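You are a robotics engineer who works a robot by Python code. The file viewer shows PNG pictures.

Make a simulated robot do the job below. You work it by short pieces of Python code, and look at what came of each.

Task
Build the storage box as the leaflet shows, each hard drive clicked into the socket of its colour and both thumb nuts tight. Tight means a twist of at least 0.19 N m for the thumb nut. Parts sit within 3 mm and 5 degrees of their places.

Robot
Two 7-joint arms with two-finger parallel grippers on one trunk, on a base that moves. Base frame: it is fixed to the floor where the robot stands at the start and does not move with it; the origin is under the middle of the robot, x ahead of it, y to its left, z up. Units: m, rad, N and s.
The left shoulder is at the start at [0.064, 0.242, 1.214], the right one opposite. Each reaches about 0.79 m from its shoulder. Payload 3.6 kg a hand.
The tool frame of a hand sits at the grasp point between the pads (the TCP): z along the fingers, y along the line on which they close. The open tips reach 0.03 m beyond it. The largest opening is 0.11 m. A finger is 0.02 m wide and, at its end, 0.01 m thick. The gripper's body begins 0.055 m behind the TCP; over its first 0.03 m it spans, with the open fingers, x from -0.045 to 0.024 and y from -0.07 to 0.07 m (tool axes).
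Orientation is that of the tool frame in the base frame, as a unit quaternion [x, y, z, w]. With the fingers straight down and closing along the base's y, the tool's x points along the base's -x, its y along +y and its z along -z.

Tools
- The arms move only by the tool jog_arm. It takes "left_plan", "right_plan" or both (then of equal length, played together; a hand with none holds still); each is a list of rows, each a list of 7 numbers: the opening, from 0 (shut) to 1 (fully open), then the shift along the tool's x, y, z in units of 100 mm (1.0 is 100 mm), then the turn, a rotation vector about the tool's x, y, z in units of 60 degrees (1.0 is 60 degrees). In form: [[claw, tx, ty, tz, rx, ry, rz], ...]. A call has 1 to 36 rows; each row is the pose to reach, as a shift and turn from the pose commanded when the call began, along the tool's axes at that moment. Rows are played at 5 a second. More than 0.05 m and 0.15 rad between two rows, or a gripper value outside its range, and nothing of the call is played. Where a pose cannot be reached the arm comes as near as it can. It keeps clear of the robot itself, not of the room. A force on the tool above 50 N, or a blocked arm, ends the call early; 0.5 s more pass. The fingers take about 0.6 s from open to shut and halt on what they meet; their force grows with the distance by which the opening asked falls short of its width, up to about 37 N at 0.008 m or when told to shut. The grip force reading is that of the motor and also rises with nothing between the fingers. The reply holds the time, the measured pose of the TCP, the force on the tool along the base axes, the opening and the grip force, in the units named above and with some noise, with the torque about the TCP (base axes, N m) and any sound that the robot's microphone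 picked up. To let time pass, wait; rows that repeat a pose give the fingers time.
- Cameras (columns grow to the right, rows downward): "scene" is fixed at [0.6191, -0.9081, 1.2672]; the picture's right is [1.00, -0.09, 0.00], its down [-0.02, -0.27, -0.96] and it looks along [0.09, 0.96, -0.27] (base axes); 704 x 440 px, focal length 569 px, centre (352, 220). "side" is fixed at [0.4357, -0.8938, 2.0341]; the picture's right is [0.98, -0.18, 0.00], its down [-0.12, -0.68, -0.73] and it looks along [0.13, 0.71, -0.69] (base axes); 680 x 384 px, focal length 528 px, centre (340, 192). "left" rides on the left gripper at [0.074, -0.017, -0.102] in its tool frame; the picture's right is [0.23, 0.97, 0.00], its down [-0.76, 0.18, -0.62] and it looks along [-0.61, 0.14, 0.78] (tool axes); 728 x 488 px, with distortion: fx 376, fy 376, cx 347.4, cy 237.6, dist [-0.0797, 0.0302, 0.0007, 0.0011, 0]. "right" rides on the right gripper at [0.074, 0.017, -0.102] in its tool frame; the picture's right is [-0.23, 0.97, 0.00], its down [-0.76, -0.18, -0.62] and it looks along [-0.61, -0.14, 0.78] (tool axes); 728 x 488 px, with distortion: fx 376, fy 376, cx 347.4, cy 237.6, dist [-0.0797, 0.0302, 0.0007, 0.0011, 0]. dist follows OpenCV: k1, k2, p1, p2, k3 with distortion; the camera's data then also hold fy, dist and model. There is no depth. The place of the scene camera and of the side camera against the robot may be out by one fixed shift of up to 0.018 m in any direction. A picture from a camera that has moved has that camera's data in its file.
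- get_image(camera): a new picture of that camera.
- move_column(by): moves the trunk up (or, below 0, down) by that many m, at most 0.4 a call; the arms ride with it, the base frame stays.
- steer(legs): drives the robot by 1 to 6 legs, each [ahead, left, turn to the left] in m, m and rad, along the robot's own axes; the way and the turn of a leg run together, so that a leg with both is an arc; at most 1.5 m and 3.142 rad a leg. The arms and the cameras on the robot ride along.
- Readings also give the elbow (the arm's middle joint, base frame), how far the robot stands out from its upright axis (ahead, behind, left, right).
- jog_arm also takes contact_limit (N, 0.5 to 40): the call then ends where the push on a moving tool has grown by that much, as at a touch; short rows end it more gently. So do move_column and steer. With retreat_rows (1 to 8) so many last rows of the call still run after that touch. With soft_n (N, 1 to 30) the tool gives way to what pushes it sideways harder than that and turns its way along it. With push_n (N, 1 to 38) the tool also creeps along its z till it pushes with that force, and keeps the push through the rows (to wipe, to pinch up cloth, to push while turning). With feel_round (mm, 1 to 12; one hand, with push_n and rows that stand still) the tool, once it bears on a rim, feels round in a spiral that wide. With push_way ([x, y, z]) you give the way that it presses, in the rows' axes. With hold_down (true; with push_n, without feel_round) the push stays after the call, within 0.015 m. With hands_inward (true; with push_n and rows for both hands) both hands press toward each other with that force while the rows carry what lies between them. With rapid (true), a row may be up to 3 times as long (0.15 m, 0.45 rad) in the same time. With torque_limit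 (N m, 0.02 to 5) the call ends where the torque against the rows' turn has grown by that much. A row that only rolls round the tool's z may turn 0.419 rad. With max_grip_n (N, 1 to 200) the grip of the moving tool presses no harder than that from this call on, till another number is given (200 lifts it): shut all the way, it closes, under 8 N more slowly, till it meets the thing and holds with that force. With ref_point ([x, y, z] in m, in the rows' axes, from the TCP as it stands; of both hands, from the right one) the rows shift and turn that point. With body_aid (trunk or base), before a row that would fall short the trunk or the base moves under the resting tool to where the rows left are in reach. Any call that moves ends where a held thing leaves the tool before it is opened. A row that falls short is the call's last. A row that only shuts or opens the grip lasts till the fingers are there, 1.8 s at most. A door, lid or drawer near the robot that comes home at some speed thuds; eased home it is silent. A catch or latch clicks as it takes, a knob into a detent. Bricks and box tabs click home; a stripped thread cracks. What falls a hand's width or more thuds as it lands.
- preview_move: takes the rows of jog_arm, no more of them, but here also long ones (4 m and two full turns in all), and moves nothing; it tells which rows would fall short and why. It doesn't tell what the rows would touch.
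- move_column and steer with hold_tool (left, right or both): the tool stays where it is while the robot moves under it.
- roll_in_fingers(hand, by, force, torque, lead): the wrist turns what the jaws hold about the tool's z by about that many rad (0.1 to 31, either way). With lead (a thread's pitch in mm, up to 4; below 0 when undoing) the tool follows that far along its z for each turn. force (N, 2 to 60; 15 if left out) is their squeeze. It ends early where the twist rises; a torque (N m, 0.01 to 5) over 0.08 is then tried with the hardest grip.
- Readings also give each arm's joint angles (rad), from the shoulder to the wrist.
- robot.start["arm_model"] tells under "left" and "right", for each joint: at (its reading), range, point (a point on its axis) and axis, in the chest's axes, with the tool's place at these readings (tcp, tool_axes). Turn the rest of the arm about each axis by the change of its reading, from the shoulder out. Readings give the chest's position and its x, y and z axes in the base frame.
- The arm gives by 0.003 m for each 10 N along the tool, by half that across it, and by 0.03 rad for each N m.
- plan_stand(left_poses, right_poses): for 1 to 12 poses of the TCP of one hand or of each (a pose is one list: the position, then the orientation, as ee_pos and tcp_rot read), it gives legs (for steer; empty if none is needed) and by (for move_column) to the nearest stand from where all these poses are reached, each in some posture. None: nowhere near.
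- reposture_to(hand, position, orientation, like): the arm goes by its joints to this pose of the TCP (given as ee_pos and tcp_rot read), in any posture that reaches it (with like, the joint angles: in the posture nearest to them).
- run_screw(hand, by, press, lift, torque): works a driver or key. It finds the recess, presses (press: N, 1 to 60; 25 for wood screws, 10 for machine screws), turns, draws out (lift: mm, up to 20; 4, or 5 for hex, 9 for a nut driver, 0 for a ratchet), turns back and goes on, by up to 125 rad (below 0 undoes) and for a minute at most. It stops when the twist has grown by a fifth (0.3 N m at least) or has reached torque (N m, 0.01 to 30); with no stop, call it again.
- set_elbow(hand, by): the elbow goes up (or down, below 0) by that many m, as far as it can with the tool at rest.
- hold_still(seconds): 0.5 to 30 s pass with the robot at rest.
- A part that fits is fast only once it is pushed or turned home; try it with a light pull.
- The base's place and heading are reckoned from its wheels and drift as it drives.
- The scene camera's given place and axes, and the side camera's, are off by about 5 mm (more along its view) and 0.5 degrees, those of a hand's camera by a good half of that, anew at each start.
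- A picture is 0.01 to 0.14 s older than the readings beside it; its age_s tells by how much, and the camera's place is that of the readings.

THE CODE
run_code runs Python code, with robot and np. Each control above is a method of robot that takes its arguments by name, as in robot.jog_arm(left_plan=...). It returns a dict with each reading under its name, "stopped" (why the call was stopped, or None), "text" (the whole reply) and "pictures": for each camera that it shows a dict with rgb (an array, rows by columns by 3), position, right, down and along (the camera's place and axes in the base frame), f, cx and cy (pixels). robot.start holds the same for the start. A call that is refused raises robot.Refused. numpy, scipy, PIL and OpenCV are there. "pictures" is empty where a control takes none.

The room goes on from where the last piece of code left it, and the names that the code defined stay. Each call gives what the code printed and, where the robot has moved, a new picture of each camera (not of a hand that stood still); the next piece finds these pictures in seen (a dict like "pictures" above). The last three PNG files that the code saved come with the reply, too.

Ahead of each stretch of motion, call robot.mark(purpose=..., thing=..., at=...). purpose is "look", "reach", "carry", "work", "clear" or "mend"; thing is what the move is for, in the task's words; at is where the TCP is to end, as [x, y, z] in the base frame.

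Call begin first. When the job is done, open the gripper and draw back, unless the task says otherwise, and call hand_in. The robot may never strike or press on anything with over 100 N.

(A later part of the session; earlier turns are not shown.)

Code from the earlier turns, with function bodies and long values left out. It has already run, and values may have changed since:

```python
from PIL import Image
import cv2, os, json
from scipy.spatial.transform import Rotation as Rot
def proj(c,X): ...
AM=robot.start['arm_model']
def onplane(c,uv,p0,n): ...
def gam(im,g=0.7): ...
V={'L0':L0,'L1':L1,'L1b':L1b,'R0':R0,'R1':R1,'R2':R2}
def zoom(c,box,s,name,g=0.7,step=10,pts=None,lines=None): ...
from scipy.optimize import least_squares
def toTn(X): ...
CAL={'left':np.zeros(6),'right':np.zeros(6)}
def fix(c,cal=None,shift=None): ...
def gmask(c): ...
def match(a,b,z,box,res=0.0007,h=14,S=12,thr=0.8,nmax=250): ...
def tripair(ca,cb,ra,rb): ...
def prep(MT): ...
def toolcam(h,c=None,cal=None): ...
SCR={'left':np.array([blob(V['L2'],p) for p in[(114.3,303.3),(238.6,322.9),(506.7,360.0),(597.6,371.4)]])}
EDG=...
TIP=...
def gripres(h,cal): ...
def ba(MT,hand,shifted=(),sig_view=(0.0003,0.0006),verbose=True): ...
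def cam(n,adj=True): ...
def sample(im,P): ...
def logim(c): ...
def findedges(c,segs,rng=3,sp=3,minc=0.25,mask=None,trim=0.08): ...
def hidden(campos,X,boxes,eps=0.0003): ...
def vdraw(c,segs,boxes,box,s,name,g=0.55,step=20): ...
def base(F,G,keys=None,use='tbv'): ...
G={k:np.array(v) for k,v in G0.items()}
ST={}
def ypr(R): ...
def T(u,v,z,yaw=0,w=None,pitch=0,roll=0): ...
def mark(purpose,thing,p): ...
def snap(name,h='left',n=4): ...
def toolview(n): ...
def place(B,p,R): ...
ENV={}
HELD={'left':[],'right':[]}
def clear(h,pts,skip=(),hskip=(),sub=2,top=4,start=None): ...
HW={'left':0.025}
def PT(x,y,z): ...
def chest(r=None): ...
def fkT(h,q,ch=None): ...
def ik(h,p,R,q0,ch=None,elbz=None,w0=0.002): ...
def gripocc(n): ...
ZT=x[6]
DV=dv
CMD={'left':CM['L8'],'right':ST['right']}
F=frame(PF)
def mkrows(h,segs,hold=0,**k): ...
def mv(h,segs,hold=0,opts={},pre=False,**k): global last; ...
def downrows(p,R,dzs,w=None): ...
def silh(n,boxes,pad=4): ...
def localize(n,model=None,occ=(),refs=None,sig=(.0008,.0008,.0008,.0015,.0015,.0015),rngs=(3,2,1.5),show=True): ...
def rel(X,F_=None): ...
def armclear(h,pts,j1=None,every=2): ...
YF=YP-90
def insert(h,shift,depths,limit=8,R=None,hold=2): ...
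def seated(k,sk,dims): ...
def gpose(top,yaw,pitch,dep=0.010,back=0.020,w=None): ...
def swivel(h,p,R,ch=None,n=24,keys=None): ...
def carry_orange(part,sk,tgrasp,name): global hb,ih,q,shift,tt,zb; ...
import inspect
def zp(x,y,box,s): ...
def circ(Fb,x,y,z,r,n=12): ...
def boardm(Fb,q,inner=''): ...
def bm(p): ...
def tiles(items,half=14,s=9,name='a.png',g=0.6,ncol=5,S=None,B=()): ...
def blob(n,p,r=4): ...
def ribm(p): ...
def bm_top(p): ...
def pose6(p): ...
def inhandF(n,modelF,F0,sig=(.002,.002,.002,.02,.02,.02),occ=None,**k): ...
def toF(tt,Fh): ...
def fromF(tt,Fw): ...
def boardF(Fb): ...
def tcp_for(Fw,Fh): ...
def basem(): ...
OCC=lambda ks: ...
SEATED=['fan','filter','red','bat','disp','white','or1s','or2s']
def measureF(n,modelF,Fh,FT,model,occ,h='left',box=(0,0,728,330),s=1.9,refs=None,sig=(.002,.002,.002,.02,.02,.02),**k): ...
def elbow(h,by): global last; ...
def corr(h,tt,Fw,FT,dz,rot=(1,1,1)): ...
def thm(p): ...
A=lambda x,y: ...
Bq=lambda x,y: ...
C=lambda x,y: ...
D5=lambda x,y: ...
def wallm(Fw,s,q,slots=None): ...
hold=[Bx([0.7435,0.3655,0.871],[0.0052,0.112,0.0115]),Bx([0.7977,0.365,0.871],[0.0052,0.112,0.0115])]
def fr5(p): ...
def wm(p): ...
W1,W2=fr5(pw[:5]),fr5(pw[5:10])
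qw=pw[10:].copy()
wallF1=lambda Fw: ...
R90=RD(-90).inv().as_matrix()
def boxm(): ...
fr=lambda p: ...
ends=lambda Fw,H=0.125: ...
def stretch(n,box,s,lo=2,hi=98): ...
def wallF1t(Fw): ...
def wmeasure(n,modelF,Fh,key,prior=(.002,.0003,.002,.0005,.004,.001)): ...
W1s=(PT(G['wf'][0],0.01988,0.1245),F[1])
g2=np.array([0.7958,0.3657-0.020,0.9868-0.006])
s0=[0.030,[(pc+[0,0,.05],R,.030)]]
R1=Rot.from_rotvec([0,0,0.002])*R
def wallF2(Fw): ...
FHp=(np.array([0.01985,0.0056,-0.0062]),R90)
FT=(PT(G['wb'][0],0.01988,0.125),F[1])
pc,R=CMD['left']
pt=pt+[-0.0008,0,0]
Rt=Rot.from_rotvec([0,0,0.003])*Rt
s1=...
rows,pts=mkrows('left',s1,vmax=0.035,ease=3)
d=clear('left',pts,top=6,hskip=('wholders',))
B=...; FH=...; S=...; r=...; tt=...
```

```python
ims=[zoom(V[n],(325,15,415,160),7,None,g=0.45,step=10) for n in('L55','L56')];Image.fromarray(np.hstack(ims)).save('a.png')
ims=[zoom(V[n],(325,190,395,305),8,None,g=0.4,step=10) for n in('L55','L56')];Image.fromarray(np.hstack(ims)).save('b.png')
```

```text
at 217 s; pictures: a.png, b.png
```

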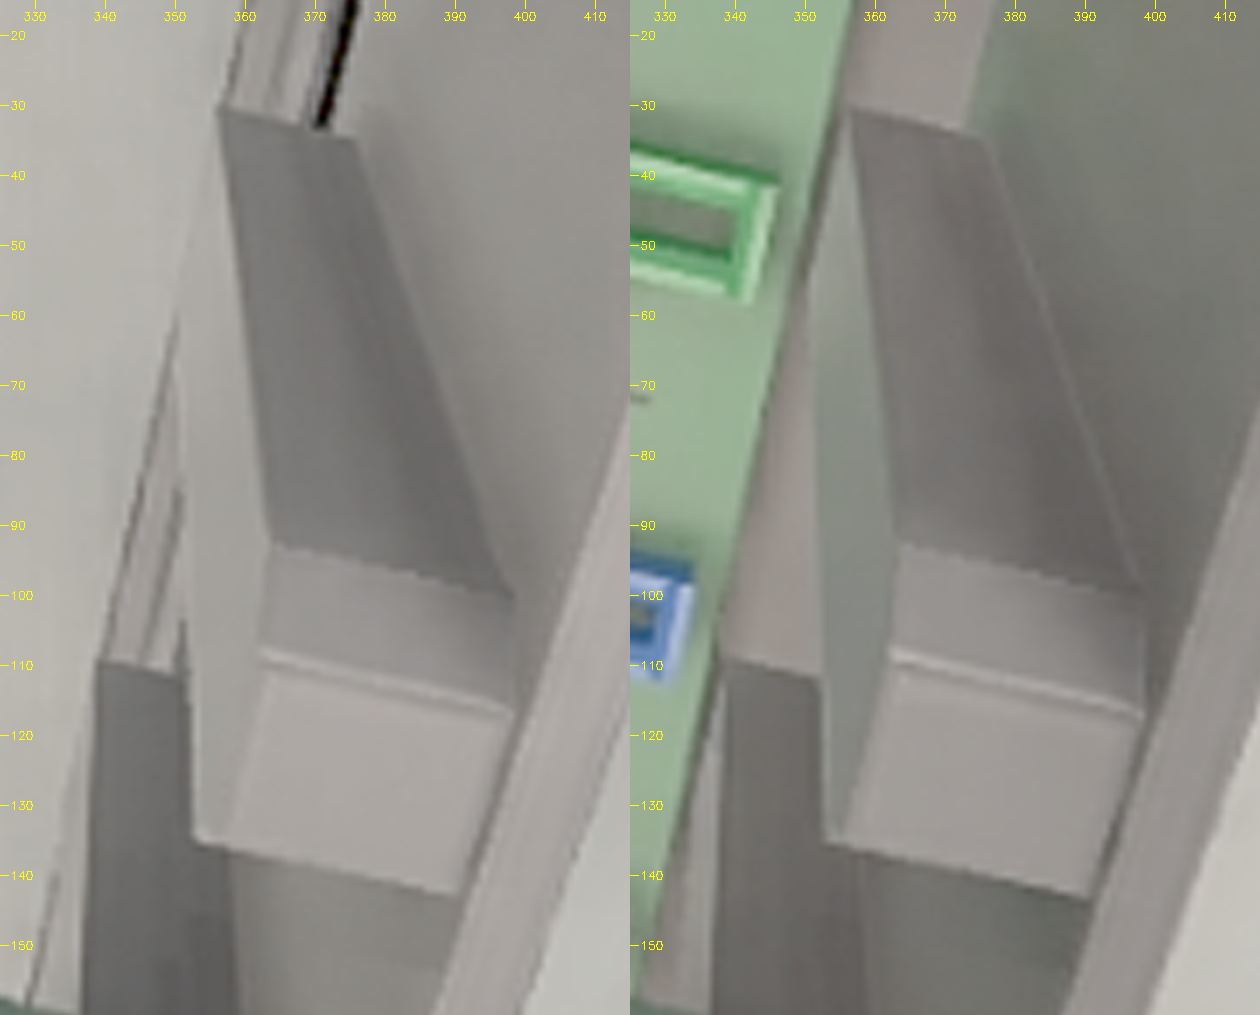

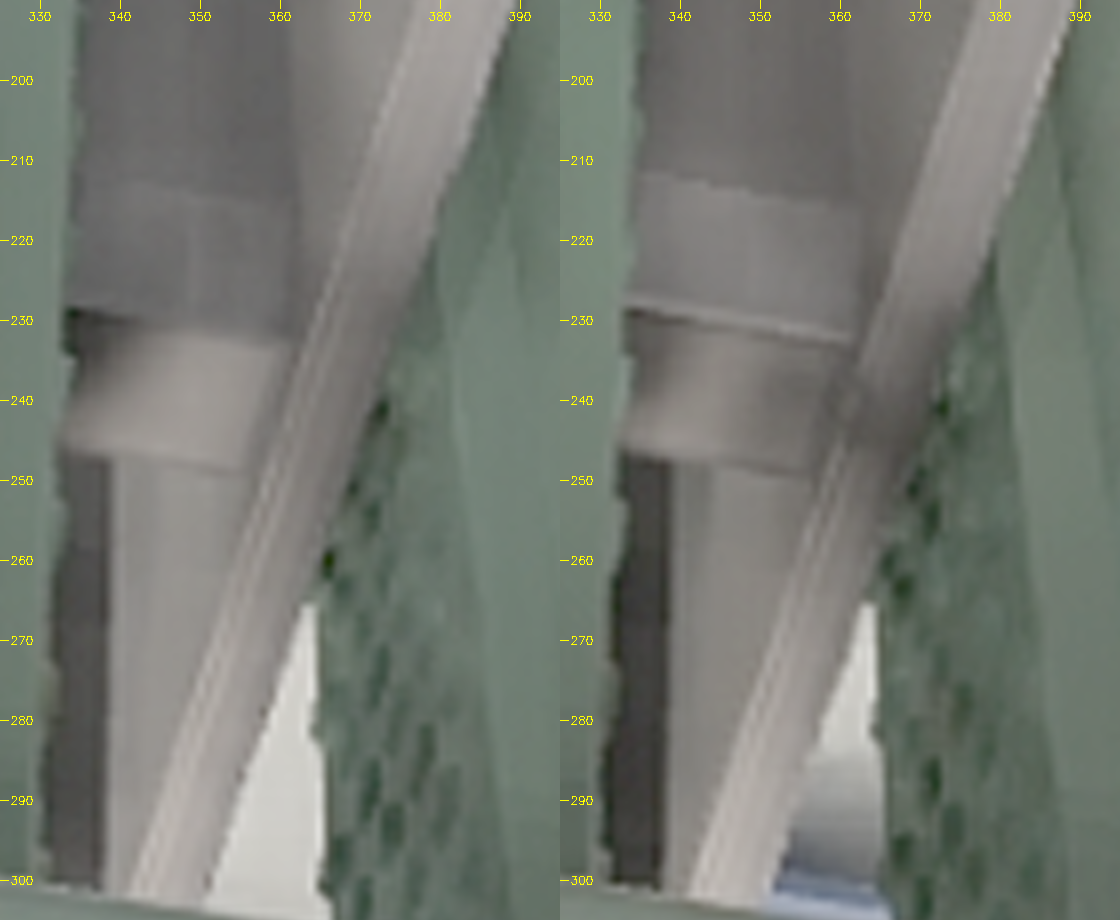

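```python
RC=np.array([[-0.012,0.026,-0.102],[-0.002,0.026,-0.102],[-0.012,-0.014,-0.102],[-0.012,0.026,-0.0064],[-0.012,0.016,-0.001]])
o=np.array([(356.2,30.3),(375.7,34.7),(338.5,109),(363.6,92.3),(357,135.5)])
print((o-proj(toolview('L56'),FHp[0]+RC@FHp[1].T)).round(1).tolist())
print('holder',(np.array([(352.7,30.8),(372.5,35),(335.8,109.2),(346.5,91),(337,133.3)])-proj(cam('L54'),W2[0]+RC@W2[1].T)).round(1).tolist())
S,B=boxm();s,b=wallm(W1s,1,qw)
tt=localize('L56',(S+s,B+b),place(wallF2(FHp)[1],*ST['left'])+OCC(SEATED),rngs=(3,2,1.5,1.2));print(ends(toF(tt,FHp)))
```

```text
[[-0.7, -2.0], [-1.3, -2.7], [-0.6, -2.4], [0.2, -3.2], [2.0, -1.6]]
holder [[0.6, -0.4], [0.2, -1.3], [0.7, -1.3], [1.2, -0.3], [0.3, 0.2]]
L56 adj [ 0.12 -1.7  -1.01 -1.28  2.32  3.06] matches [6, 11] edges (604, np.float64(0.44))
  true tcp [ 644.23  -33.27 1060.97] [-90.62  -0.06  -0.19] true-cmd [-0.7  -0.58 -0.9 ] [-1.1 -3.4 -5.6]
[array([ 67.05, -89.86,  72.22]), array([67.34, 19.14, 72.1 ]), array([ 67.63, 128.14,  71.98])]
at 217 s; pictures: none, as the robot has not moved
```

```python
FHp=(np.array([0.02065,0.0056,-0.0062]),Rot.from_rotvec([0.003,0,0]).as_matrix()@R90)
def wm2(n):
    snap(n,n=6);hb=wallF2(FHp)[1];V[n]['extra']=silh(n,hb,pad=3)
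    tt=localize(n,boxm(),place(hb,*ST['left'])+OCC(SEATED+['wall1s']),rngs=(4,3,2,1.5,1.2));Fw=toF(tt,FHp);e=np.array(ends(Fw));tg=np.array([G['wb'][0],0.01988])*1e3
    print('bottom',e.tolist(),'top',rel(Fw[0]),'=> shift',tg-e[1,:2],'yaw',(e[2,0]-e[0,0])/0.218);return tt
r=insert('left',(0.0008,0.0003),[2,5.5],limit=4,R=Rot.from_rotvec([0,0,0.003])*CMD['left'][1],hold=1)
tt=wm2('L57')
```

```text
t=218.2 left p=[ 646.   -35.1 1056. ] ypr=[-90.17  -0.16   0.02] F=[-0.2  0.2 -1.4] M=[-0.07 -0.03  0.02] w=0.0137 gf=37.2 stopped=None
   miss mm=[ 0.25 -2.73 -0.37] mrad=[-2.8  0.4 -0.8] ee-cam=[-1.6  0.7 -1.7]
went down 5.8 mm
L57 adj [ 0.41 -2.36 -0.77  2.36 -0.43  0.58] matches [6, 12] edges (277, np.float64(0.17))
  true tcp [ 645.76  -32.54 1054.94] [-90.22  -0.03   0.05] true-cmd [ 0.02 -0.14 -1.43] [-0.5  0.9 -1.5]
bottom [[68.33, -88.2, 66.1], [67.84, 20.8, 66.05], [67.35, 129.8, 66.0]] top [ 68.32  20.86 191.05] => shift [ 0.543 -0.92 ] yaw -4.495412844036715
at 218 s; pictures: scene, left, side
```

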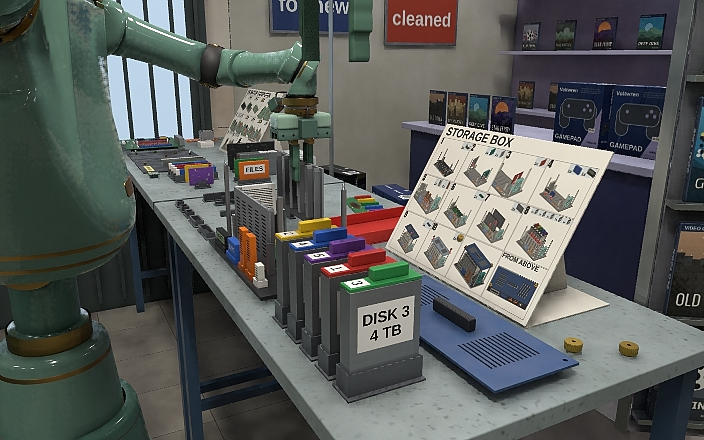

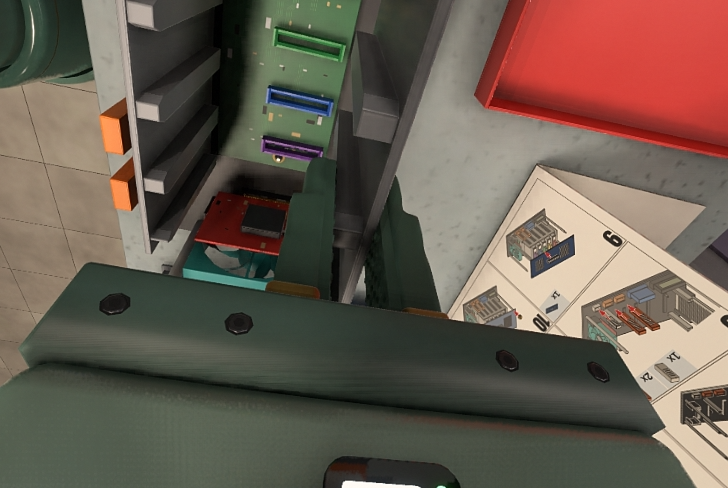

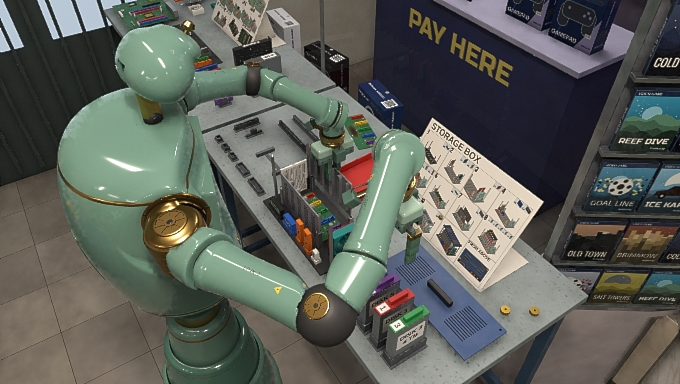

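```python
r=insert('left',(0.0004,-0.0006),[1,3,5.5,8,12,17,22,27,32,37,42,47,52,57,62,65,67,69,70.5],limit=6,R=Rot.from_rotvec([0,0,-0.0025])*CMD['left'][1],hold=1)
tt=wm2('L58')
```

```text
t=222.4 left p=[646.4 -35.4 988.7] ypr=[-90.4    0.01  -0.08] F=[-0.4  1.7  3. ] M=[0.02 0.02 0.  ] w=0.0137 gf=36.7 stopped=None
   miss mm=[ 0.27 -2.43  2.84] mrad=[ 0.2 -1.4 -2.3] ee-cam=[-0.7  1.3 -0.7]
went down 66.8 mm
L58 adj [ 0.24 -1.86 -1.    1.88  0.84 -0.31] matches [6, 12] edges (295, np.float64(0.21))
  true tcp [646.24 -33.15 988.18] [-90.36   0.12  -0.08] true-cmd [ 0.11 -0.14  2.31] [ 2.2 -1.4 -1.5]
bottom [[68.87, -88.5, -0.87], [68.65, 20.5, -0.63], [68.43, 129.5, -0.4]] top [ 68.84  20.23 124.36] => shift [-0.267 -0.62 ] yaw -2.0183486238532007
at 222 s; pictures: scene, left, side
```

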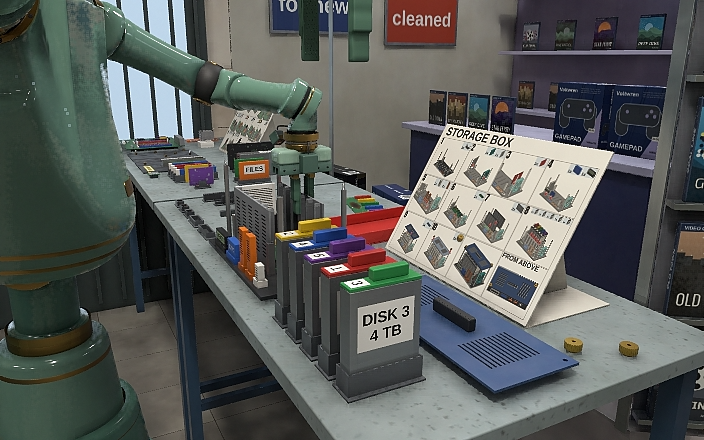

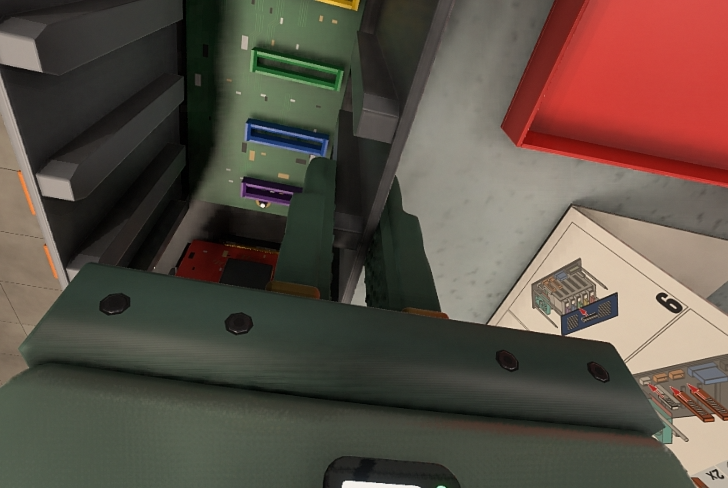

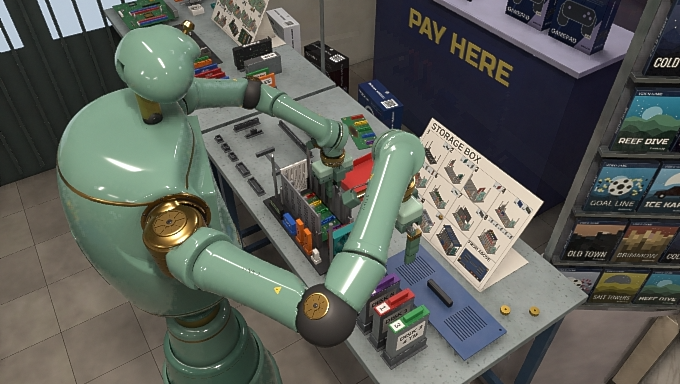

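```python
W2s=(PT(G['wb'][0],0.01988,0.1245),F[1]);ENV['wall2s']=wallm(W2s,-1,qw)[1]
print(SCR,EDG,TIP);print(CAL)
```

```text
{'left': array([[114.33  , 303.5892],
       [238.4538, 323.1229],
       [506.8874, 360.3384],
       [597.8887, 371.8151]])} {'left': array([[185.    , 277.3059],
       [290.    , 294.4213],
       [340.    , 302.2998],
       [375.    , 307.5   ],
       [520.    , 329.1449],
       [545.    , 332.8407]])} {'left': [((0.01, -0.055, 0.03), (212.7, 135.2)), ((0.01, 0.055, 0.03), (484.0, 191.5)), ((-0.01, 0.055, 0.03), (465.0, 228.5)), ((-0.01, 0.0201, 0.03), (390.5, 213.5)), ((0.01, 0.0201, 0.03), (405.3, 174.3))]}
{'left': array([ 0.0001, -0.002 , -0.0025, -0.0002, -0.0033,  0.0019]), 'right': array([0., 0., 0., 0., 0., 0.])}
at 222 s; pictures: none, as the robot has not moved
```

```python
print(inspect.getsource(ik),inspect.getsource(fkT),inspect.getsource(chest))
for h in AM: print(h,np.round(AM[h]['range'],2).tolist())
Image.fromarray(np.vstack([np.hstack([gam(V[a]['rgb'],0.7) for a in row]) for row in(('R0','R1'),('R2','R3'))])).save('a.png')
snap('R5','right',n=8);zoom(V['R5'],(0,0,728,488),1.8,'b.png',g=0.7,step=40)
```

```text
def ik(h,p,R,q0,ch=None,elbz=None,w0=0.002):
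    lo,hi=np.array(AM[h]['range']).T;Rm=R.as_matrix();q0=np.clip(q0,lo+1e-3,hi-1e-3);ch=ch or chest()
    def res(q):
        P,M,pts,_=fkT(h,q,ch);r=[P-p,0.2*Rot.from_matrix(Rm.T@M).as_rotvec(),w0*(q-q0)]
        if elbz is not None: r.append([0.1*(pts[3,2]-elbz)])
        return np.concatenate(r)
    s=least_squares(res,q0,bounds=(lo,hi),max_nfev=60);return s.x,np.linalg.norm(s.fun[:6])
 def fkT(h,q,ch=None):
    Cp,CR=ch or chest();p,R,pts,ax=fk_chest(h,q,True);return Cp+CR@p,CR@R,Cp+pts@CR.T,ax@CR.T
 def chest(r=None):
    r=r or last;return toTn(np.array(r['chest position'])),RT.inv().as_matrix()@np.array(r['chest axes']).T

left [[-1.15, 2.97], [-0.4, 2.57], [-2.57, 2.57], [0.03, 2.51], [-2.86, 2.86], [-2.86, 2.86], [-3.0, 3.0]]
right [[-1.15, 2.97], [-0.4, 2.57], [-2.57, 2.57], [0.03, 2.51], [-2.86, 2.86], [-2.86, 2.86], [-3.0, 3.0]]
at 222 s; pictures: a.png, b.png
```

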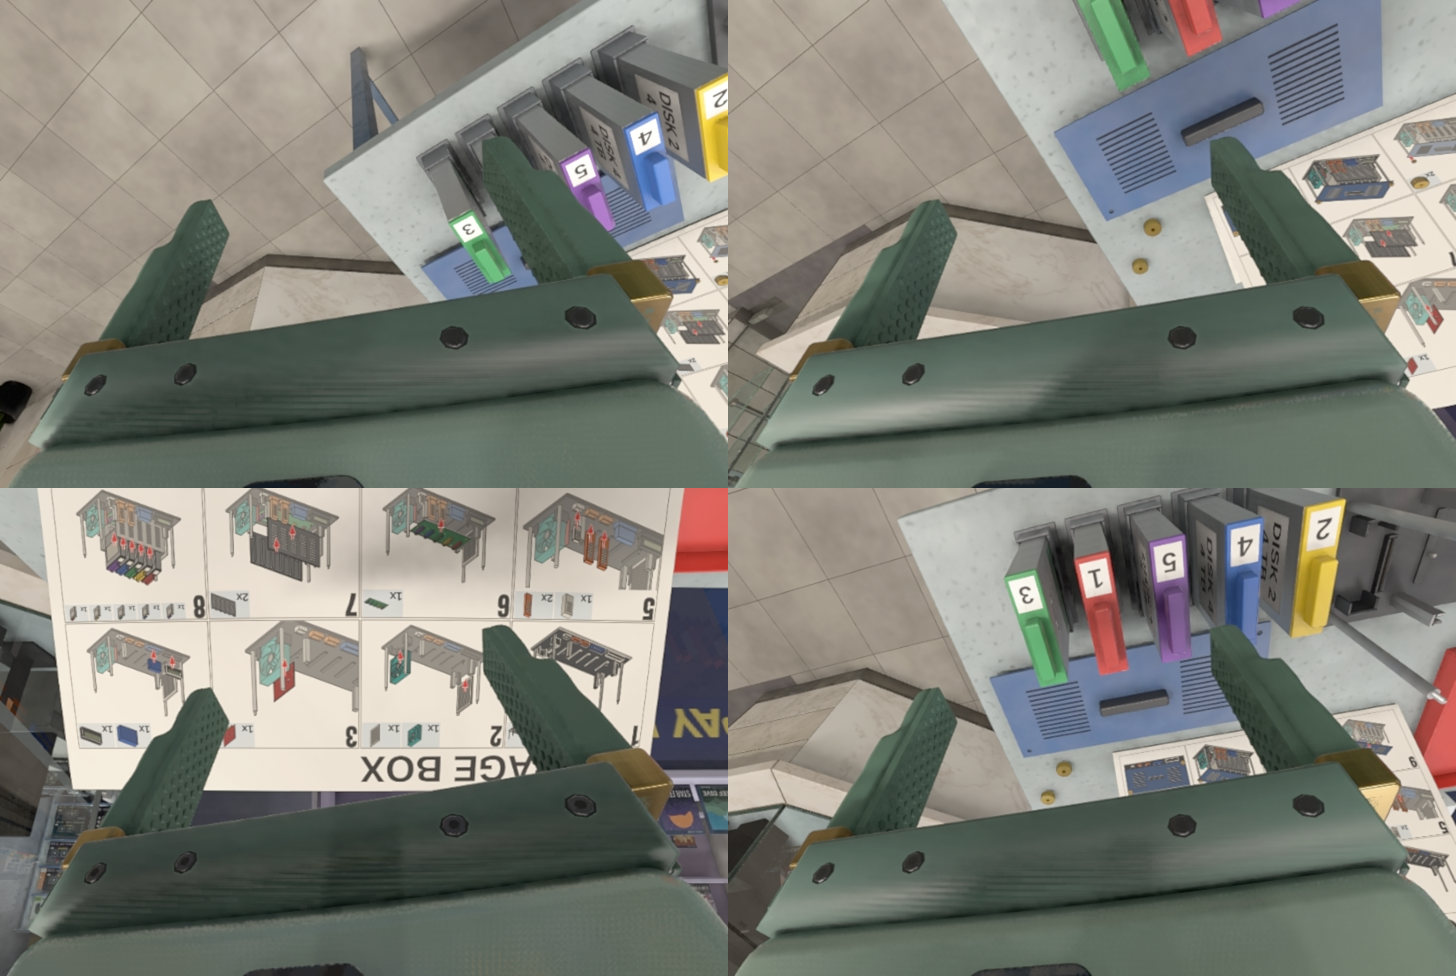

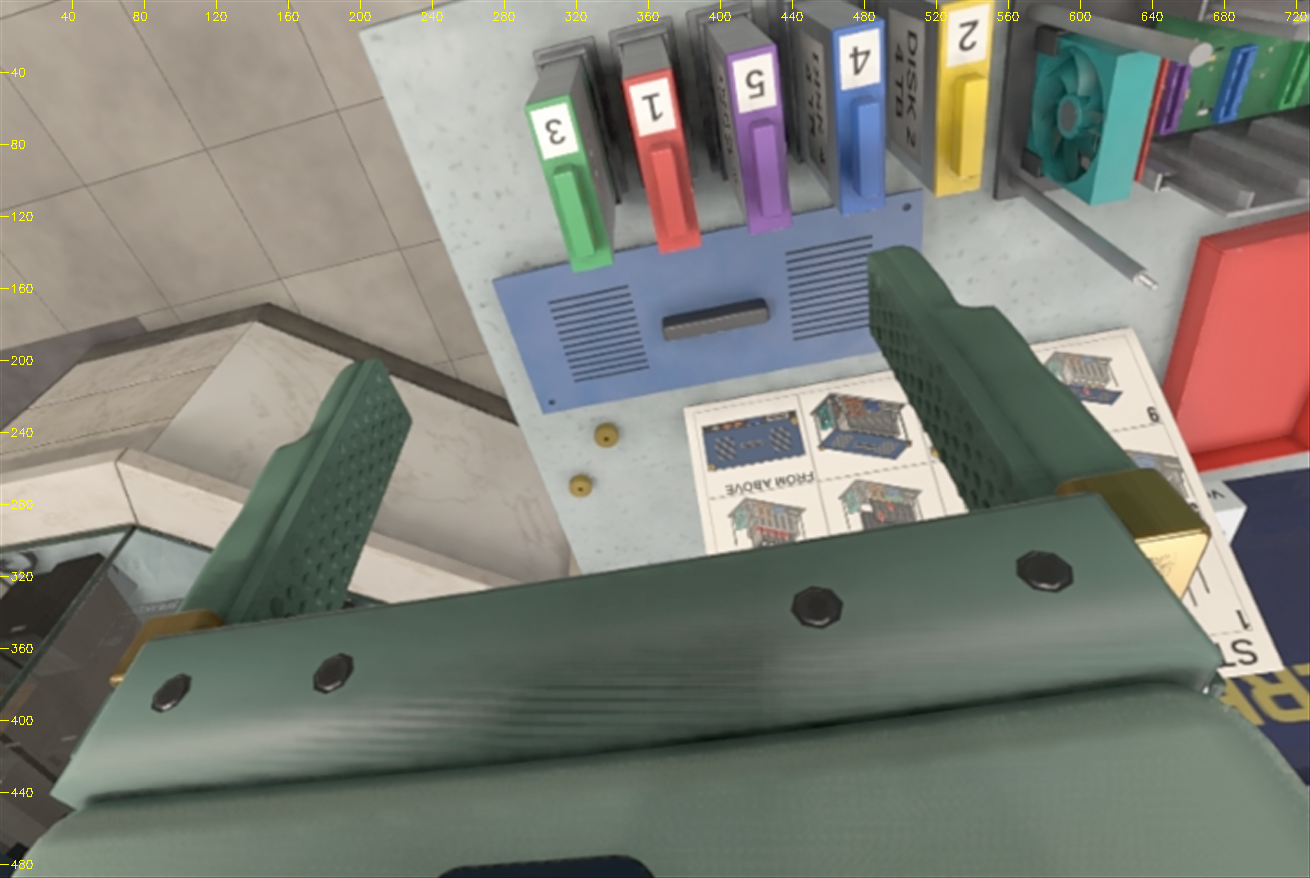

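```python
print(gripres('left',CAL['left']).round(2))
def pair(name,items,half=16,s=9):
    T_=[]
    for n,p in items:
        p=np.round(p).astype(int);T_.append(zoom(V[n],(p[0]-half,p[1]-half,p[0]+half,p[1]+half),s,None,g=0.6,step=10,pts=[items[len(T_)][1]]))
    while len(T_)%5: T_.append(T_[0]*0)
    Image.fromarray(np.vstack([np.hstack(T_[i:i+5]) for i in range(0,len(T_),5)])).save(name)
tc=toolcam('right');Xs=[(0.01,0.055,0.03),(0.01,-0.055,0.03),(-0.01,-0.055,0.03),(-0.01,0.055,0.03)]
pair('a.png',[('L1',t[1]) for t in TIP['left'][:3]]+[('L1',SCR['left'][0]),('L1',SCR['left'][2])]+[('R5',proj(tc,np.array(X))) for X in Xs]+[('R5',(454,337.5))],half=14)
```

```text
[-0.42 -0.22  0.06 -0.01 -0.07 -0.25  0.18 -0.71  0.05 -0.92  0.19 -1.05  0.4  -1.24  0.06]
at 222 s; pictures: a.png
```

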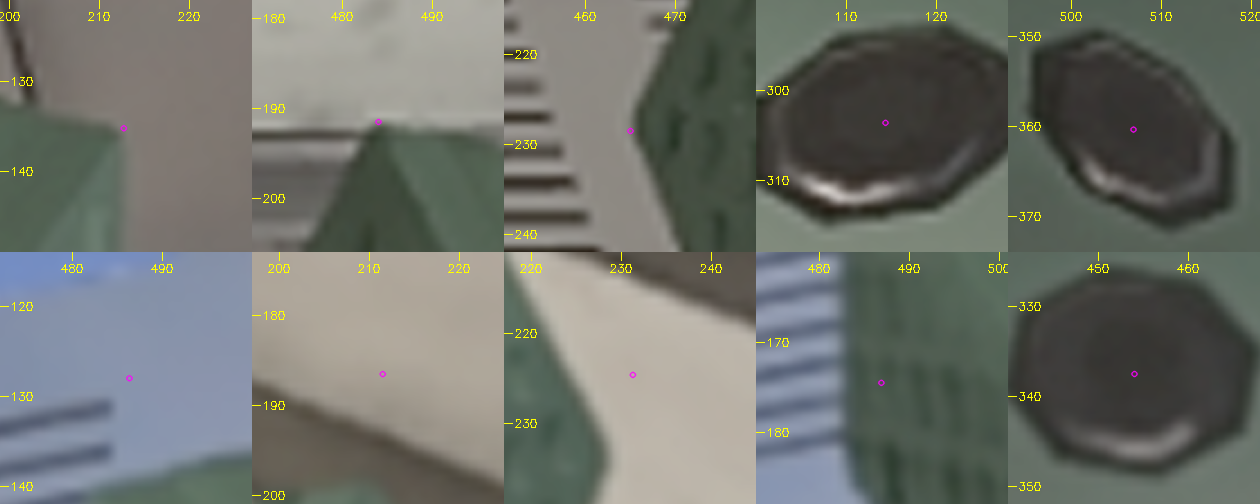

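```python
def darkblob(n,p,r=20):
    im=V[n]['rgb'].astype(float);x,y=np.round(p).astype(int);w=im[y-r:y+r+1,x-r:x+r+1]
    f=(w[...,1]-w[...,0])/(w.sum(2)/3+8);f=cv2.GaussianBlur(cv2.resize(f,None,fx=4,fy=4,interpolation=cv2.INTER_CUBIC),(0,0),2)
    l=cv2.resize(w.mean(2),None,fx=4,fy=4,interpolation=cv2.INTER_CUBIC);bg=np.median(np.r_[l[0],l[-1],l[:,0],l[:,-1]]);fg=np.median(l[4*r-16:4*r+16,4*r-16:4*r+16])
    m=(l<(bg+fg)/2).astype(np.uint8);k,lab=cv2.connectedComponents(m);m=(lab==lab[4*r,4*r]).astype(np.uint8)
    cn=max(cv2.findContours(m,cv2.RETR_EXTERNAL,cv2.CHAIN_APPROX_NONE)[0],key=len);M=cv2.moments(cv2.convexHull(cn))
    return np.array([(M['m10']/M['m00']+.5)/4-.5+x-r,(M['m01']/M['m00']+.5)/4-.5+y-r])
print([darkblob('L1',p).round(2) for p in SCR['left']],SCR['left'].round(2).tolist())
sr=[np.mean([darkblob(n,p) for n in('R0','R1','R5')],0) for p in[(95,385),(185,374),(454,337.5),(580.5,317)]]
for n in('R0','R1','R3','R5'): print([darkblob(n,p).round(2).tolist() for p in sr])
pair('a.png',[('R1',(483,140)),('R1',(484,187)),('R0',(212,200)),('R0',(228.5,234)),('R5',(483,140))]+[('R5',p) for p in sr]+[('R5',(212,200))],half=16,s=8)
def edgept(n,x,y0):
    im=logim(V[n]);ys=np.arange(y0-5,y0+5.01,0.25);pr=np.mean([sample(im,np.c_[np.full_like(ys,x+k),ys-0.148*k]) for k in range(-4,5)],0);g=np.linalg.norm(pr[4:]-pr[:-4],axis=1);j=g.argmax();return x,ys[2:-2][j]+0.125*(g[j-1]-g[j+1])/(g[j-1]-2*g[j]+g[j+1])
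print([edgept('R0',x,347-(x-124)*0.1485) for x in(185,230,280,340,400,440)],[edgept('R1',x,347-(x-124)*0.1485) for x in(185,230,280,340,400,440,480)],[edgept('R5',x,347-(x-124)*0.1485) for x in(340,400,440,480,515)])
```

```text
[array([114.45, 303.62]), array([238.44, 323.2 ]), array([506.7 , 360.39]), array([597.83, 371.74])] [[114.33, 303.59], [238.45, 323.12], [506.89, 360.34], [597.89, 371.82]]
[[95.18, 384.83], [184.94, 373.94], [453.65, 337.19], [580.06, 317.32]]
[[95.14, 384.72], [185.06, 373.82], [453.63, 337.17], [580.06, 317.28]]
[[95.15, 384.74], [185.01, 373.87], [453.61, 337.19], [580.05, 317.23]]
[[95.12, 384.74], [185.02, 373.86], [453.62, 337.18], [580.05, 317.24]]
[(185, np.float64(338.3953461305201)), (230, np.float64(333.2106014568508)), (280, np.float64(325.82127440834046)), (340, np.float64(316.7198877198398)), (400, np.float64(307.080779486835)), (440, np.float64(300.8054791828394))] [(185, np.float64(337.9899248623252)), (230, np.float64(333.2421116348505)), (280, np.float64(325.75666281694174)), (340, np.float64(316.6841254843175)), (400, np.float64(307.1100103869438)), (440, np.float64(300.831758599706)), (480, np.float64(294.13196748766677))] [(340, np.float64(316.7617615511417)), (400, np.float64(307.2160979560912)), (440, np.float64(300.87112788388134)), (480, np.float64(294.20797398352624)), (515, np.float64(288.2784104963541))]
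at 222 s; pictures: a.png
```

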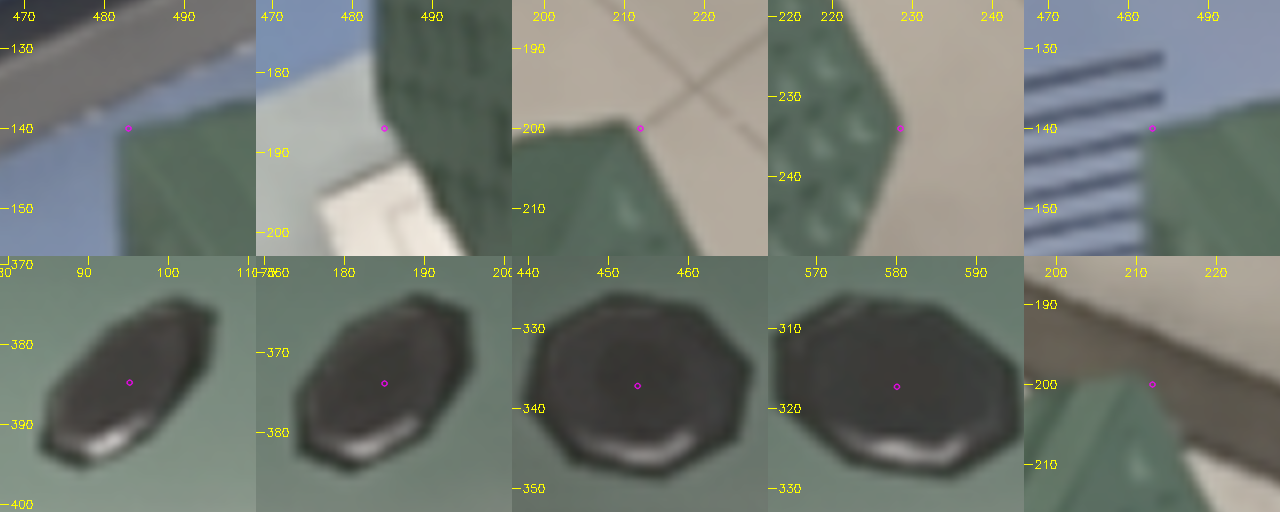

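```python
tl=toolcam('left');ex=np.array([1.,0,0]);Mi=np.array([1,-1,1.])
S3=np.array([onplane(tl,p,[0.0248,0,0],ex) for p in SCR['left']]);print(S3*1e3)
T3=np.array([onplane(tl,p,[X[0],0,0],ex) for X,p in TIP['left'][:3]]);print(T3*1e3)
E3=np.array([onplane(tl,p,[0.024,0,0],ex) for p in EDG['left']]);print(E3[:,2]*1e3)
SCR['right']=np.array([[95.15,384.75],[185.02,373.86],[453.62,337.18],[580.05,317.25]])
EDG['right']=np.array([[230,333.22],[280,325.79],[340,316.72],[400,307.13],[440,300.83],[480,294.17],[515,288.28]])
tipR=np.array([(481.6,140.8),(210.3,198.7),(228.7,234.3)])
TIP['right']=[(tuple(X*Mi),tuple(p)) for X,p in zip(T3,tipR)]
def pres(cal):
    tc=toolcam('right',cal=cal);E=np.array([onplane(tc,p,[0.024,0,0],ex) for p in EDG['right']])
    return np.r_[(proj(tc,S3[::-1]*Mi)-SCR['right']).ravel()/0.5,(proj(tc,T3*Mi)-tipR).ravel()/0.6,(E[:,2]-E3[:,2].mean())/0.0002,cal[:3]/0.004,cal[3:]/0.007]
s=least_squares(pres,np.zeros(6),x_scale=1e-3);print('pnp',s.x*1e3,np.sqrt(np.diag(np.linalg.inv(s.jac.T@s.jac)))*1e3,s.fun.round(1))
CAL['right']=s.x.copy();CALpnp=s.x.copy()
MT=[]
for a,b in[('R0','R1'),('R0','R3'),('R1','R3'),('R1','R5'),('R3','R5'),('R0','R5'),('R3','R4'),('R1','R4')]:
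    ms=match(a,b,ZT,(0.45,0.98,-0.7,-0.1),res=0.0007,S=12,thr=0.75);print(a,b,len(ms));MT+=ms
print([(n,V[n].get('shift')) for n in V if n[0]=='R'],V['L50'].get('shift'))
```

```text
[[ 24.8    -44.3756 -63.8131]
 [ 24.8    -24.3665 -63.8061]
 [ 24.8     24.2991 -63.8001]
 [ 24.8     44.2507 -63.825 ]]
[[ 10.     -54.9178  30.3756]
 [ 10.      55.7625  30.3645]
 [-10.      56.0547  30.5952]]
[-55.0202 -55.0225 -55.0214 -54.9678 -54.9845 -55.0068]
pnp [ 0.8016 -4.054  -2.1334  2.8244 -0.2805  3.2181] [0.1636 0.1215 0.0885 1.5633 1.6548 1.19  ] [-0.3  0.1  0.2 -0.2  0.4  0.  -0.3  0.3 -0.2 -0.4 -0.6 -0.6  0.9  1.  -0.2 -0.1 -0.2  0.1 -0.1  0.   0.1  0.2 -1.  -0.5  0.4 -0.   0.5]
R0 R1 30
R0 R3 40
R1 R3 66
R1 R5 82
R3 R5 70
R0 R5 36
R3 R4 63
R1 R4 80
[('R0', None), ('R1', None), ('R2', None), ('R3', None), ('R4', None), ('R5', None)] None
at 222 s; pictures: none, as the robot has not moved
```

```python
MTd={}
for m in MT: MTd.setdefault((m[0],m[1]),[]).append(m)
T3s=np.array([[.01,.0554,.03037],[.01,-.0553,.03037],[-.01,-.0556,.0306]])
def pres(cal):
    tc=toolcam('right',cal=cal);E=np.array([onplane(tc,p,[0.024,0,0],ex) for p in EDG['right']])
    S3s=np.array([[.0248,y,-.06381] for y in(-.04431,-.02433,.02433,.04431)])
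    return np.r_[(proj(tc,S3s)-SCR['right']).ravel()/0.7,(proj(tc,T3s)-tipR).ravel()/0.6,(E[:,2]-E3[:,2].mean())/0.0003]
_gripres=gripres
def gripres(h,cal): return _gripres(h,cal) if h=='left' else pres(cal)
x,sh,dvs=ba(MTd,'right',shifted=[('R4','R5')],sig_view=(0.0006,0.0012))
```

```text
cal [ 0.5156 -4.1283 -2.208   2.0327  3.0796  2.9074] sd [0.1964 0.1366 0.1543 1.597  1.8889 1.4837] zt 0.8617725330940013 shift {'R4': array([-0.0693, -0.4918,  0.    ,  0.    ,  0.    ,  0.9102]), 'R5': array([-0.0693, -0.4918,  0.    ,  0.    ,  0.    ,  0.9102])}
('R0', 'R1') 30 epi -0.01 0.12 z 0.8617824664835672
('R0', 'R3') 40 epi -0.03 0.07 z 0.8616349548829199
('R1', 'R3') 66 epi 0.02 0.16 z 0.8617119909418238
('R1', 'R5') 82 epi -0.00 0.15 z 0.8618895040702008
('R3', 'R5') 70 epi -0.04 0.24 z 0.8615524078571759
('R0', 'R5') 36 epi 0.02 0.10 z 0.8617751402062359
('R3', 'R4') 63 epi -0.02 0.24 z 0.8617836135219653
('R1', 'R4') 80 epi 0.03 0.14 z 0.8616284668761266
['R0', 'R1', 'R3', 'R4', 'R5']
[[-0.22  0.05 -0.23  0.22 -0.96 -0.59]
 [ 0.21 -0.08  0.33 -0.15 -0.05  0.31]
 [-0.01  0.36 -0.49 -2.59  0.11 -0.15]
 [ 0.16  0.19 -0.05  0.33  0.27  0.12]
 [-0.16 -0.65  0.48  0.23 -0.03  0.07]]
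grip [-0.6  0.2  0.2  0.   0.3  0.  -1.3  0.3  0.9 -0.7  0.  -1.3  1.3  0.4 -0.1 -0.1 -0.1  0.1 -0.   0.   0.1]
at 222 s; pictures: none, as the robot has not moved
```

```python
CAL['right']=x[:6].copy()
for n in dvs: DV[n]=dvs[n]
for n in('R4','R5'): V[n]['shift']=sh[n]
PR=prep(MTd)
for k in PR:
    X,e,dd=tripair(cam(k[0]),cam(k[1]),*PR[k]);lid=(X[:,0]>0.635)&(X[:,0]<0.80)&(X[:,1]>-0.62)&(X[:,1]<-0.25)
    print(k,'lid',lid.sum(),np.round(np.median(X[lid,2]),4),'rest',np.sort(X[~lid,2]).round(4).tolist())
```

```text
numpy/_core/fromnumeric.py:3860: RuntimeWarning: Mean of empty slice.
  return _methods._mean(a, axis=axis, dtype=dtype,
numpy/_core/_methods.py:144: RuntimeWarning: invalid value encountered in scalar divide
  ret = ret.dtype.type(ret / rcount)
('R0', 'R1') lid 0 nan rest [0.8615, 0.8616, 0.8616, 0.8616, 0.8616, 0.8617, 0.8617, 0.8617, 0.8617, 0.8617, 0.8617, 0.8617, 0.8617, 0.8618, 0.8618, 0.8618, 0.8619, 0.8619, 0.8619, 0.8619, 0.8619, 0.862, 0.862, 0.862, 0.8621, 0.8621, 0.8621, 0.8623, 0.8624, 0.8711]
('R0', 'R3') lid 1 0.8642 rest [0.8531, 0.8543, 0.8578, 0.8607, 0.8609, 0.8611, 0.8614, 0.8614, 0.8615, 0.8615, 0.8615, 0.8615, 0.8616, 0.8616, 0.8616, 0.8616, 0.8616, 0.8616, 0.8616, 0.8616, 0.8616, 0.8617, 0.8617, 0.8617, 0.8619, 0.8619, 0.8619, 0.862, 0.862, 0.862, 0.8621, 0.8621, 0.8622, 0.8622, 0.8623, 0.8624, 0.8624, 0.8631, 0.8671]
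('R1', 'R3') lid 12 0.886 rest [0.8472, 0.8543, 0.8565, 0.8605, 0.8606, 0.861, 0.8611, 0.8611, 0.8611, 0.8612, 0.8612, 0.8612, 0.8613, 0.8613, 0.8614, 0.8615, 0.8616, 0.8616, 0.8616, 0.8616, 0.8617, 0.8617, 0.8617, 0.8617, 0.8618, 0.8618, 0.8618, 0.8618, 0.8618, 0.8619, 0.8619, 0.8619, 0.8619, 0.8619, 0.862, 0.862, 0.8621, 0.8621, 0.8622, 0.8627, 0.8631, 0.8635, 0.8635, 0.8643, 0.8643, 0.8648, 0.8678, 0.8749, 0.8761, 0.8761, 0.8763, 0.8763, 0.8766, 0.8927]
('R1', 'R5') lid 12 0.8865 rest [0.854, 0.8586, 0.8593, 0.8596, 0.86, 0.8604, 0.8604, 0.8606, 0.8608, 0.861, 0.8611, 0.8611, 0.8612, 0.8613, 0.8614, 0.8615, 0.8616, 0.8616, 0.8616, 0.8617, 0.8617, 0.8618, 0.8619, 0.8619, 0.8619, 0.862, 0.862, 0.862, 0.862, 0.8621, 0.8621, 0.8621, 0.8622, 0.8622, 0.8622, 0.8622, 0.8623, 0.8624, 0.8628, 0.8628, 0.8628, 0.863, 0.8631, 0.8636, 0.864, 0.8648, 0.8653, 0.8664, 0.8667, 0.8678, 0.8681, 0.8682, 0.8696, 0.8697, 0.8707, 0.872, 0.8732, 0.8739, 0.8739, 0.8744, 0.8745, 0.8746, 0.8747, 0.8748, 0.8749, 0.875, 0.8751, 0.8754, 0.876, 0.8954]
('R3', 'R5') lid 12 0.8841 rest [0.8437, 0.8469, 0.8587, 0.8597, 0.8603, 0.8612, 0.8612, 0.8616, 0.8617, 0.8618, 0.8672, 0.8672, 0.8676, 0.8707, 0.8721, 0.8742, 0.8746, 0.8756, 0.8757, 0.8793, 0.8798, 0.8821, 0.8821, 0.8825, 0.8847, 0.885, 0.8851, 0.8852, 0.8853, 0.8862, 0.8865, 0.8868, 0.887, 0.8875, 0.8875, 0.888, 0.8881, 0.8884, 0.8892, 0.8893, 0.8894, 0.8898, 0.8901, 0.8902, 0.8902, 0.8905, 0.8927, 0.893, 0.8933, 0.8937, 0.894, 0.8947, 0.9003, 0.9006, 0.9071, 0.9089, 0.909, 0.9101]
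('R0', 'R5') lid 0 nan rest [0.8609, 0.861, 0.861, 0.8613, 0.8615, 0.8615, 0.8616, 0.8616, 0.8616, 0.8616, 0.8617, 0.8617, 0.8617, 0.8617, 0.8617, 0.8617, 0.8617, 0.8618, 0.8618, 0.8618, 0.8618, 0.8619, 0.8619, 0.8619, 0.862, 0.862, 0.862, 0.862, 0.862, 0.862, 0.8621, 0.8621, 0.8621, 0.8623, 0.8627, 0.8632]
('R3', 'R4') lid 13 0.8823 rest [0.8462, 0.851, 0.8597, 0.8608, 0.8616, 0.8617, 0.8619, 0.862, 0.8623, 0.8674, 0.8678, 0.8681, 0.873, 0.8731, 0.8746, 0.8749, 0.8761, 0.8761, 0.879, 0.8795, 0.8815, 0.8817, 0.884, 0.8852, 0.8852, 0.8856, 0.8869, 0.8871, 0.8874, 0.8885, 0.8886, 0.8886, 0.8888, 0.8893, 0.8899, 0.8901, 0.8903, 0.8908, 0.8909, 0.8916, 0.8922, 0.8924, 0.8933, 0.894, 0.8946, 0.8959, 0.8961, 0.8969, 0.9006, 0.9022]
('R1', 'R4') lid 12 0.8865 rest [0.8588, 0.8591, 0.8593, 0.8596, 0.8597, 0.8598, 0.8601, 0.8603, 0.8605, 0.8605, 0.8606, 0.8608, 0.8608, 0.8609, 0.861, 0.861, 0.8611, 0.8612, 0.8614, 0.8614, 0.8614, 0.8614, 0.8614, 0.8616, 0.8616, 0.8616, 0.8616, 0.8617, 0.8617, 0.8618, 0.8618, 0.8618, 0.8619, 0.8619, 0.862, 0.862, 0.862, 0.8621, 0.8621, 0.8621, 0.8622, 0.8626, 0.8628, 0.8628, 0.8631, 0.8643, 0.865, 0.8666, 0.8673, 0.8677, 0.8679, 0.8682, 0.8683, 0.87, 0.8722, 0.8726, 0.8726, 0.8729, 0.8738, 0.8741, 0.8742, 0.8743, 0.8743, 0.8746, 0.8746, 0.875, 0.8753, 0.8754]
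at 222 s; pictures: none, as the robot has not moved
```

```python
def ba2(MTd,names,EM,groups,hand='right',sv=(0.0007,0.0014),rngs=(5,3,2,1.5)):
    """EM: name->(S,B,occ) of known edges; groups: lists of views sharing a base shift"""
    PR=prep(MTd);n0=9+3*len(groups);x=np.r_[CAL[hand],np.zeros(n0-6+6*len(names))];sel={};ED={}
    def cams(x):
        out={};shs={}
        for i,n in enumerate(names):
            s=np.r_[x[6:9],0,0,0]
            for j,g in enumerate(groups):
                if n in g: q=x[9+3*j:12+3*j];s=s+[q[0],q[1],0,0,0,q[2]]
            shs[n]=s;out[n]=fix(V[n],x[:6]+x[n0+6*i:n0+6*i+6],s)
        return out,shs
    rob=lambda r:np.sign(r)*np.sqrt(np.log1p(r*r))
    def res(x):
        cs,_=cams(x);R=[]
        for k,(ra,rb) in PR.items():
            X,e,dd=tripair(cs[k[0]],cs[k[1]],ra,rb);w=min(1,np.sqrt(30/len(e)));R.append(w*rob(e/dd*376/0.25))
            bl=np.linalg.norm(cs[k[0]]['position']-cs[k[1]]['position']);R.append((w*rob((X[:,2]-ZT)/(dd*dd/1.41/bl)*376/0.3))[sel[k]])
        for n,(X,P,N) in ED.items(): R.append(min(1,np.sqrt(120/len(X)))*rob(((proj(cs[n],X)-P)*N).sum(1)/0.4))
        R+=[gripres(hand,x[:6]),x[6:9]/0.002,x[9:n0]/np.tile([.002,.002,.004],len(groups)),(x[n0:].reshape(-1,6)/np.repeat(sv,3)).ravel()]
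        return np.concatenate(R)
    for k in PR:
        z=tripair(cam(k[0]),cam(k[1]),*PR[k])[0][:,2];sel[k]=np.abs(z-ZSEL)<0.0013
    x[8]=ZT-ZSEL;x=least_squares(res,x,x_scale=1e-3).x
    for rng in rngs:
        cs,_=cams(x)
        for n,(S,B,occ) in EM.items():
            S=np.array(S);E=findedges(cs[n],S,rng,sp=3,minc=0.2,mask=gmask(V[n]))
            i=np.array([e[0] for e in E]);t=np.array([e[1] for e in E]);X=S[i,0]+t[:,None]*(S[i,1]-S[i,0]);P=np.array([e[2] for e in E]);N=np.array([e[3] for e in E])
            ok=~(hidden(cs[n]['position'],X,B)|hidden(cs[n]['position'],X,occ,-0.001));ED[n]=(X[ok],P[ok],N[ok])
        s=least_squares(res,x,x_scale=1e-3);x=s.x
    cs,shs=cams(x);sd=np.sqrt(np.diag(np.linalg.pinv(s.jac.T@s.jac)))
    print('cal',x[:6]*1e3,'sd',sd[:6]*1e3,'\narm',x[6:9]*1e3,sd[6:9]*1e3,'groups',x[9:n0]*1e3);print((x[n0:].reshape(-1,6)*1e3).round(2));print('grip',gripres(hand,x[:6]).round(1))
    for n,(X,P,N) in ED.items(): print(n,len(X),round(1.48*np.median(abs(((proj(cs[n],X)-P)*N).sum(1))),2))
    CAL[hand]=x[:6].copy()
    for i,n in enumerate(names): DV[n]=x[n0+6*i:n0+6*i+6].copy();V[n]['shift']=shs[n]
    return x
ZSEL=0.8617
for n in('R0','R1','R3','R4'): V[n].setdefault('width',0.11)
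Sb,Bb=base(F,G);S5,B5=boxm()
x=ba2(MTd,['R0','R1','R3','R4','R5'],{'R3':(Sb,Bb,ENV['drives']),'R5':(S5,B5,ENV['drives']+OCC(SEATED+['wall1s','wall2s']))},[('R4','R5')])
a=vdraw(cam('R3'),Sb,Bb,(570,0,728,230),4,None,g=0.6);b=vdraw(cam('R5'),S5,B5+OCC(SEATED+['wall1s','wall2s']),(550,0,728,230),4,None,g=0.6);Image.fromarray(np.hstack([a,b])).save('a.png')
```

```text
cal [ 0.6816 -4.1322 -2.1486  1.9479  1.5209  4.397 ] sd [0.1257 0.1115 0.1101 1.2202 1.1291 1.0038] 
arm [ 1.335   0.383  -2.9645] [0.7016 0.6847 0.7457] groups [0.142  0.0031 0.4477]
[[-0.16 -0.24 -0.29  0.48 -0.65 -0.21]
 [ 0.13 -0.12  0.4  -0.09 -0.32  0.56]
 [ 0.01  0.86 -0.51 -1.6   0.11  0.62]
 [-0.02  0.17  0.1   0.23 -0.03 -0.15]
 [ 0.02 -0.77  0.68  0.03 -0.88 -0.61]]
grip [-0.5  0.7  0.   0.4  0.1 -0.  -1.1  0.   1.1 -1.2  0.3 -1.   1.7  0.6  0.1  0.  -0.1  0.  -0.1 -0.1 -0.1]
R3 200 0.35
R5 194 0.4
at 222 s; pictures: a.png
```

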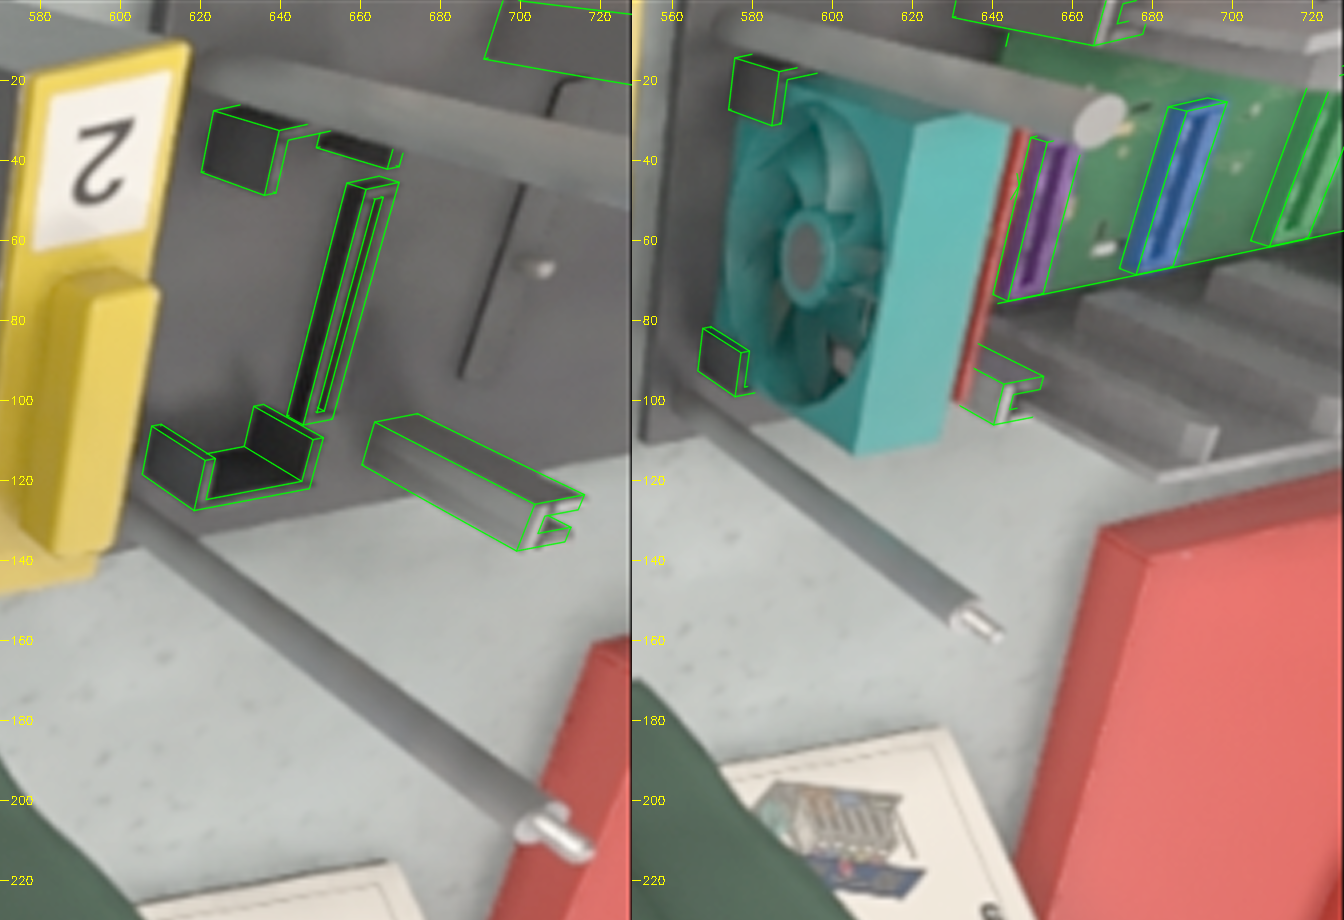

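```python
AOFF={'right':x[6:9].copy(),'left':np.zeros(3)}
zoom(V['R3'],(260,0,640,210),3.6,'a.png',g=0.6,step=20);zoom(V['R0'],(400,20,728,290),4,'b.png',g=0.6,step=20);zoom(V['R5'],(280,0,570,160),4.6,'c.png',g=0.6,step=20)
```

```text
at 222 s; pictures: a.png, b.png, c.png
```

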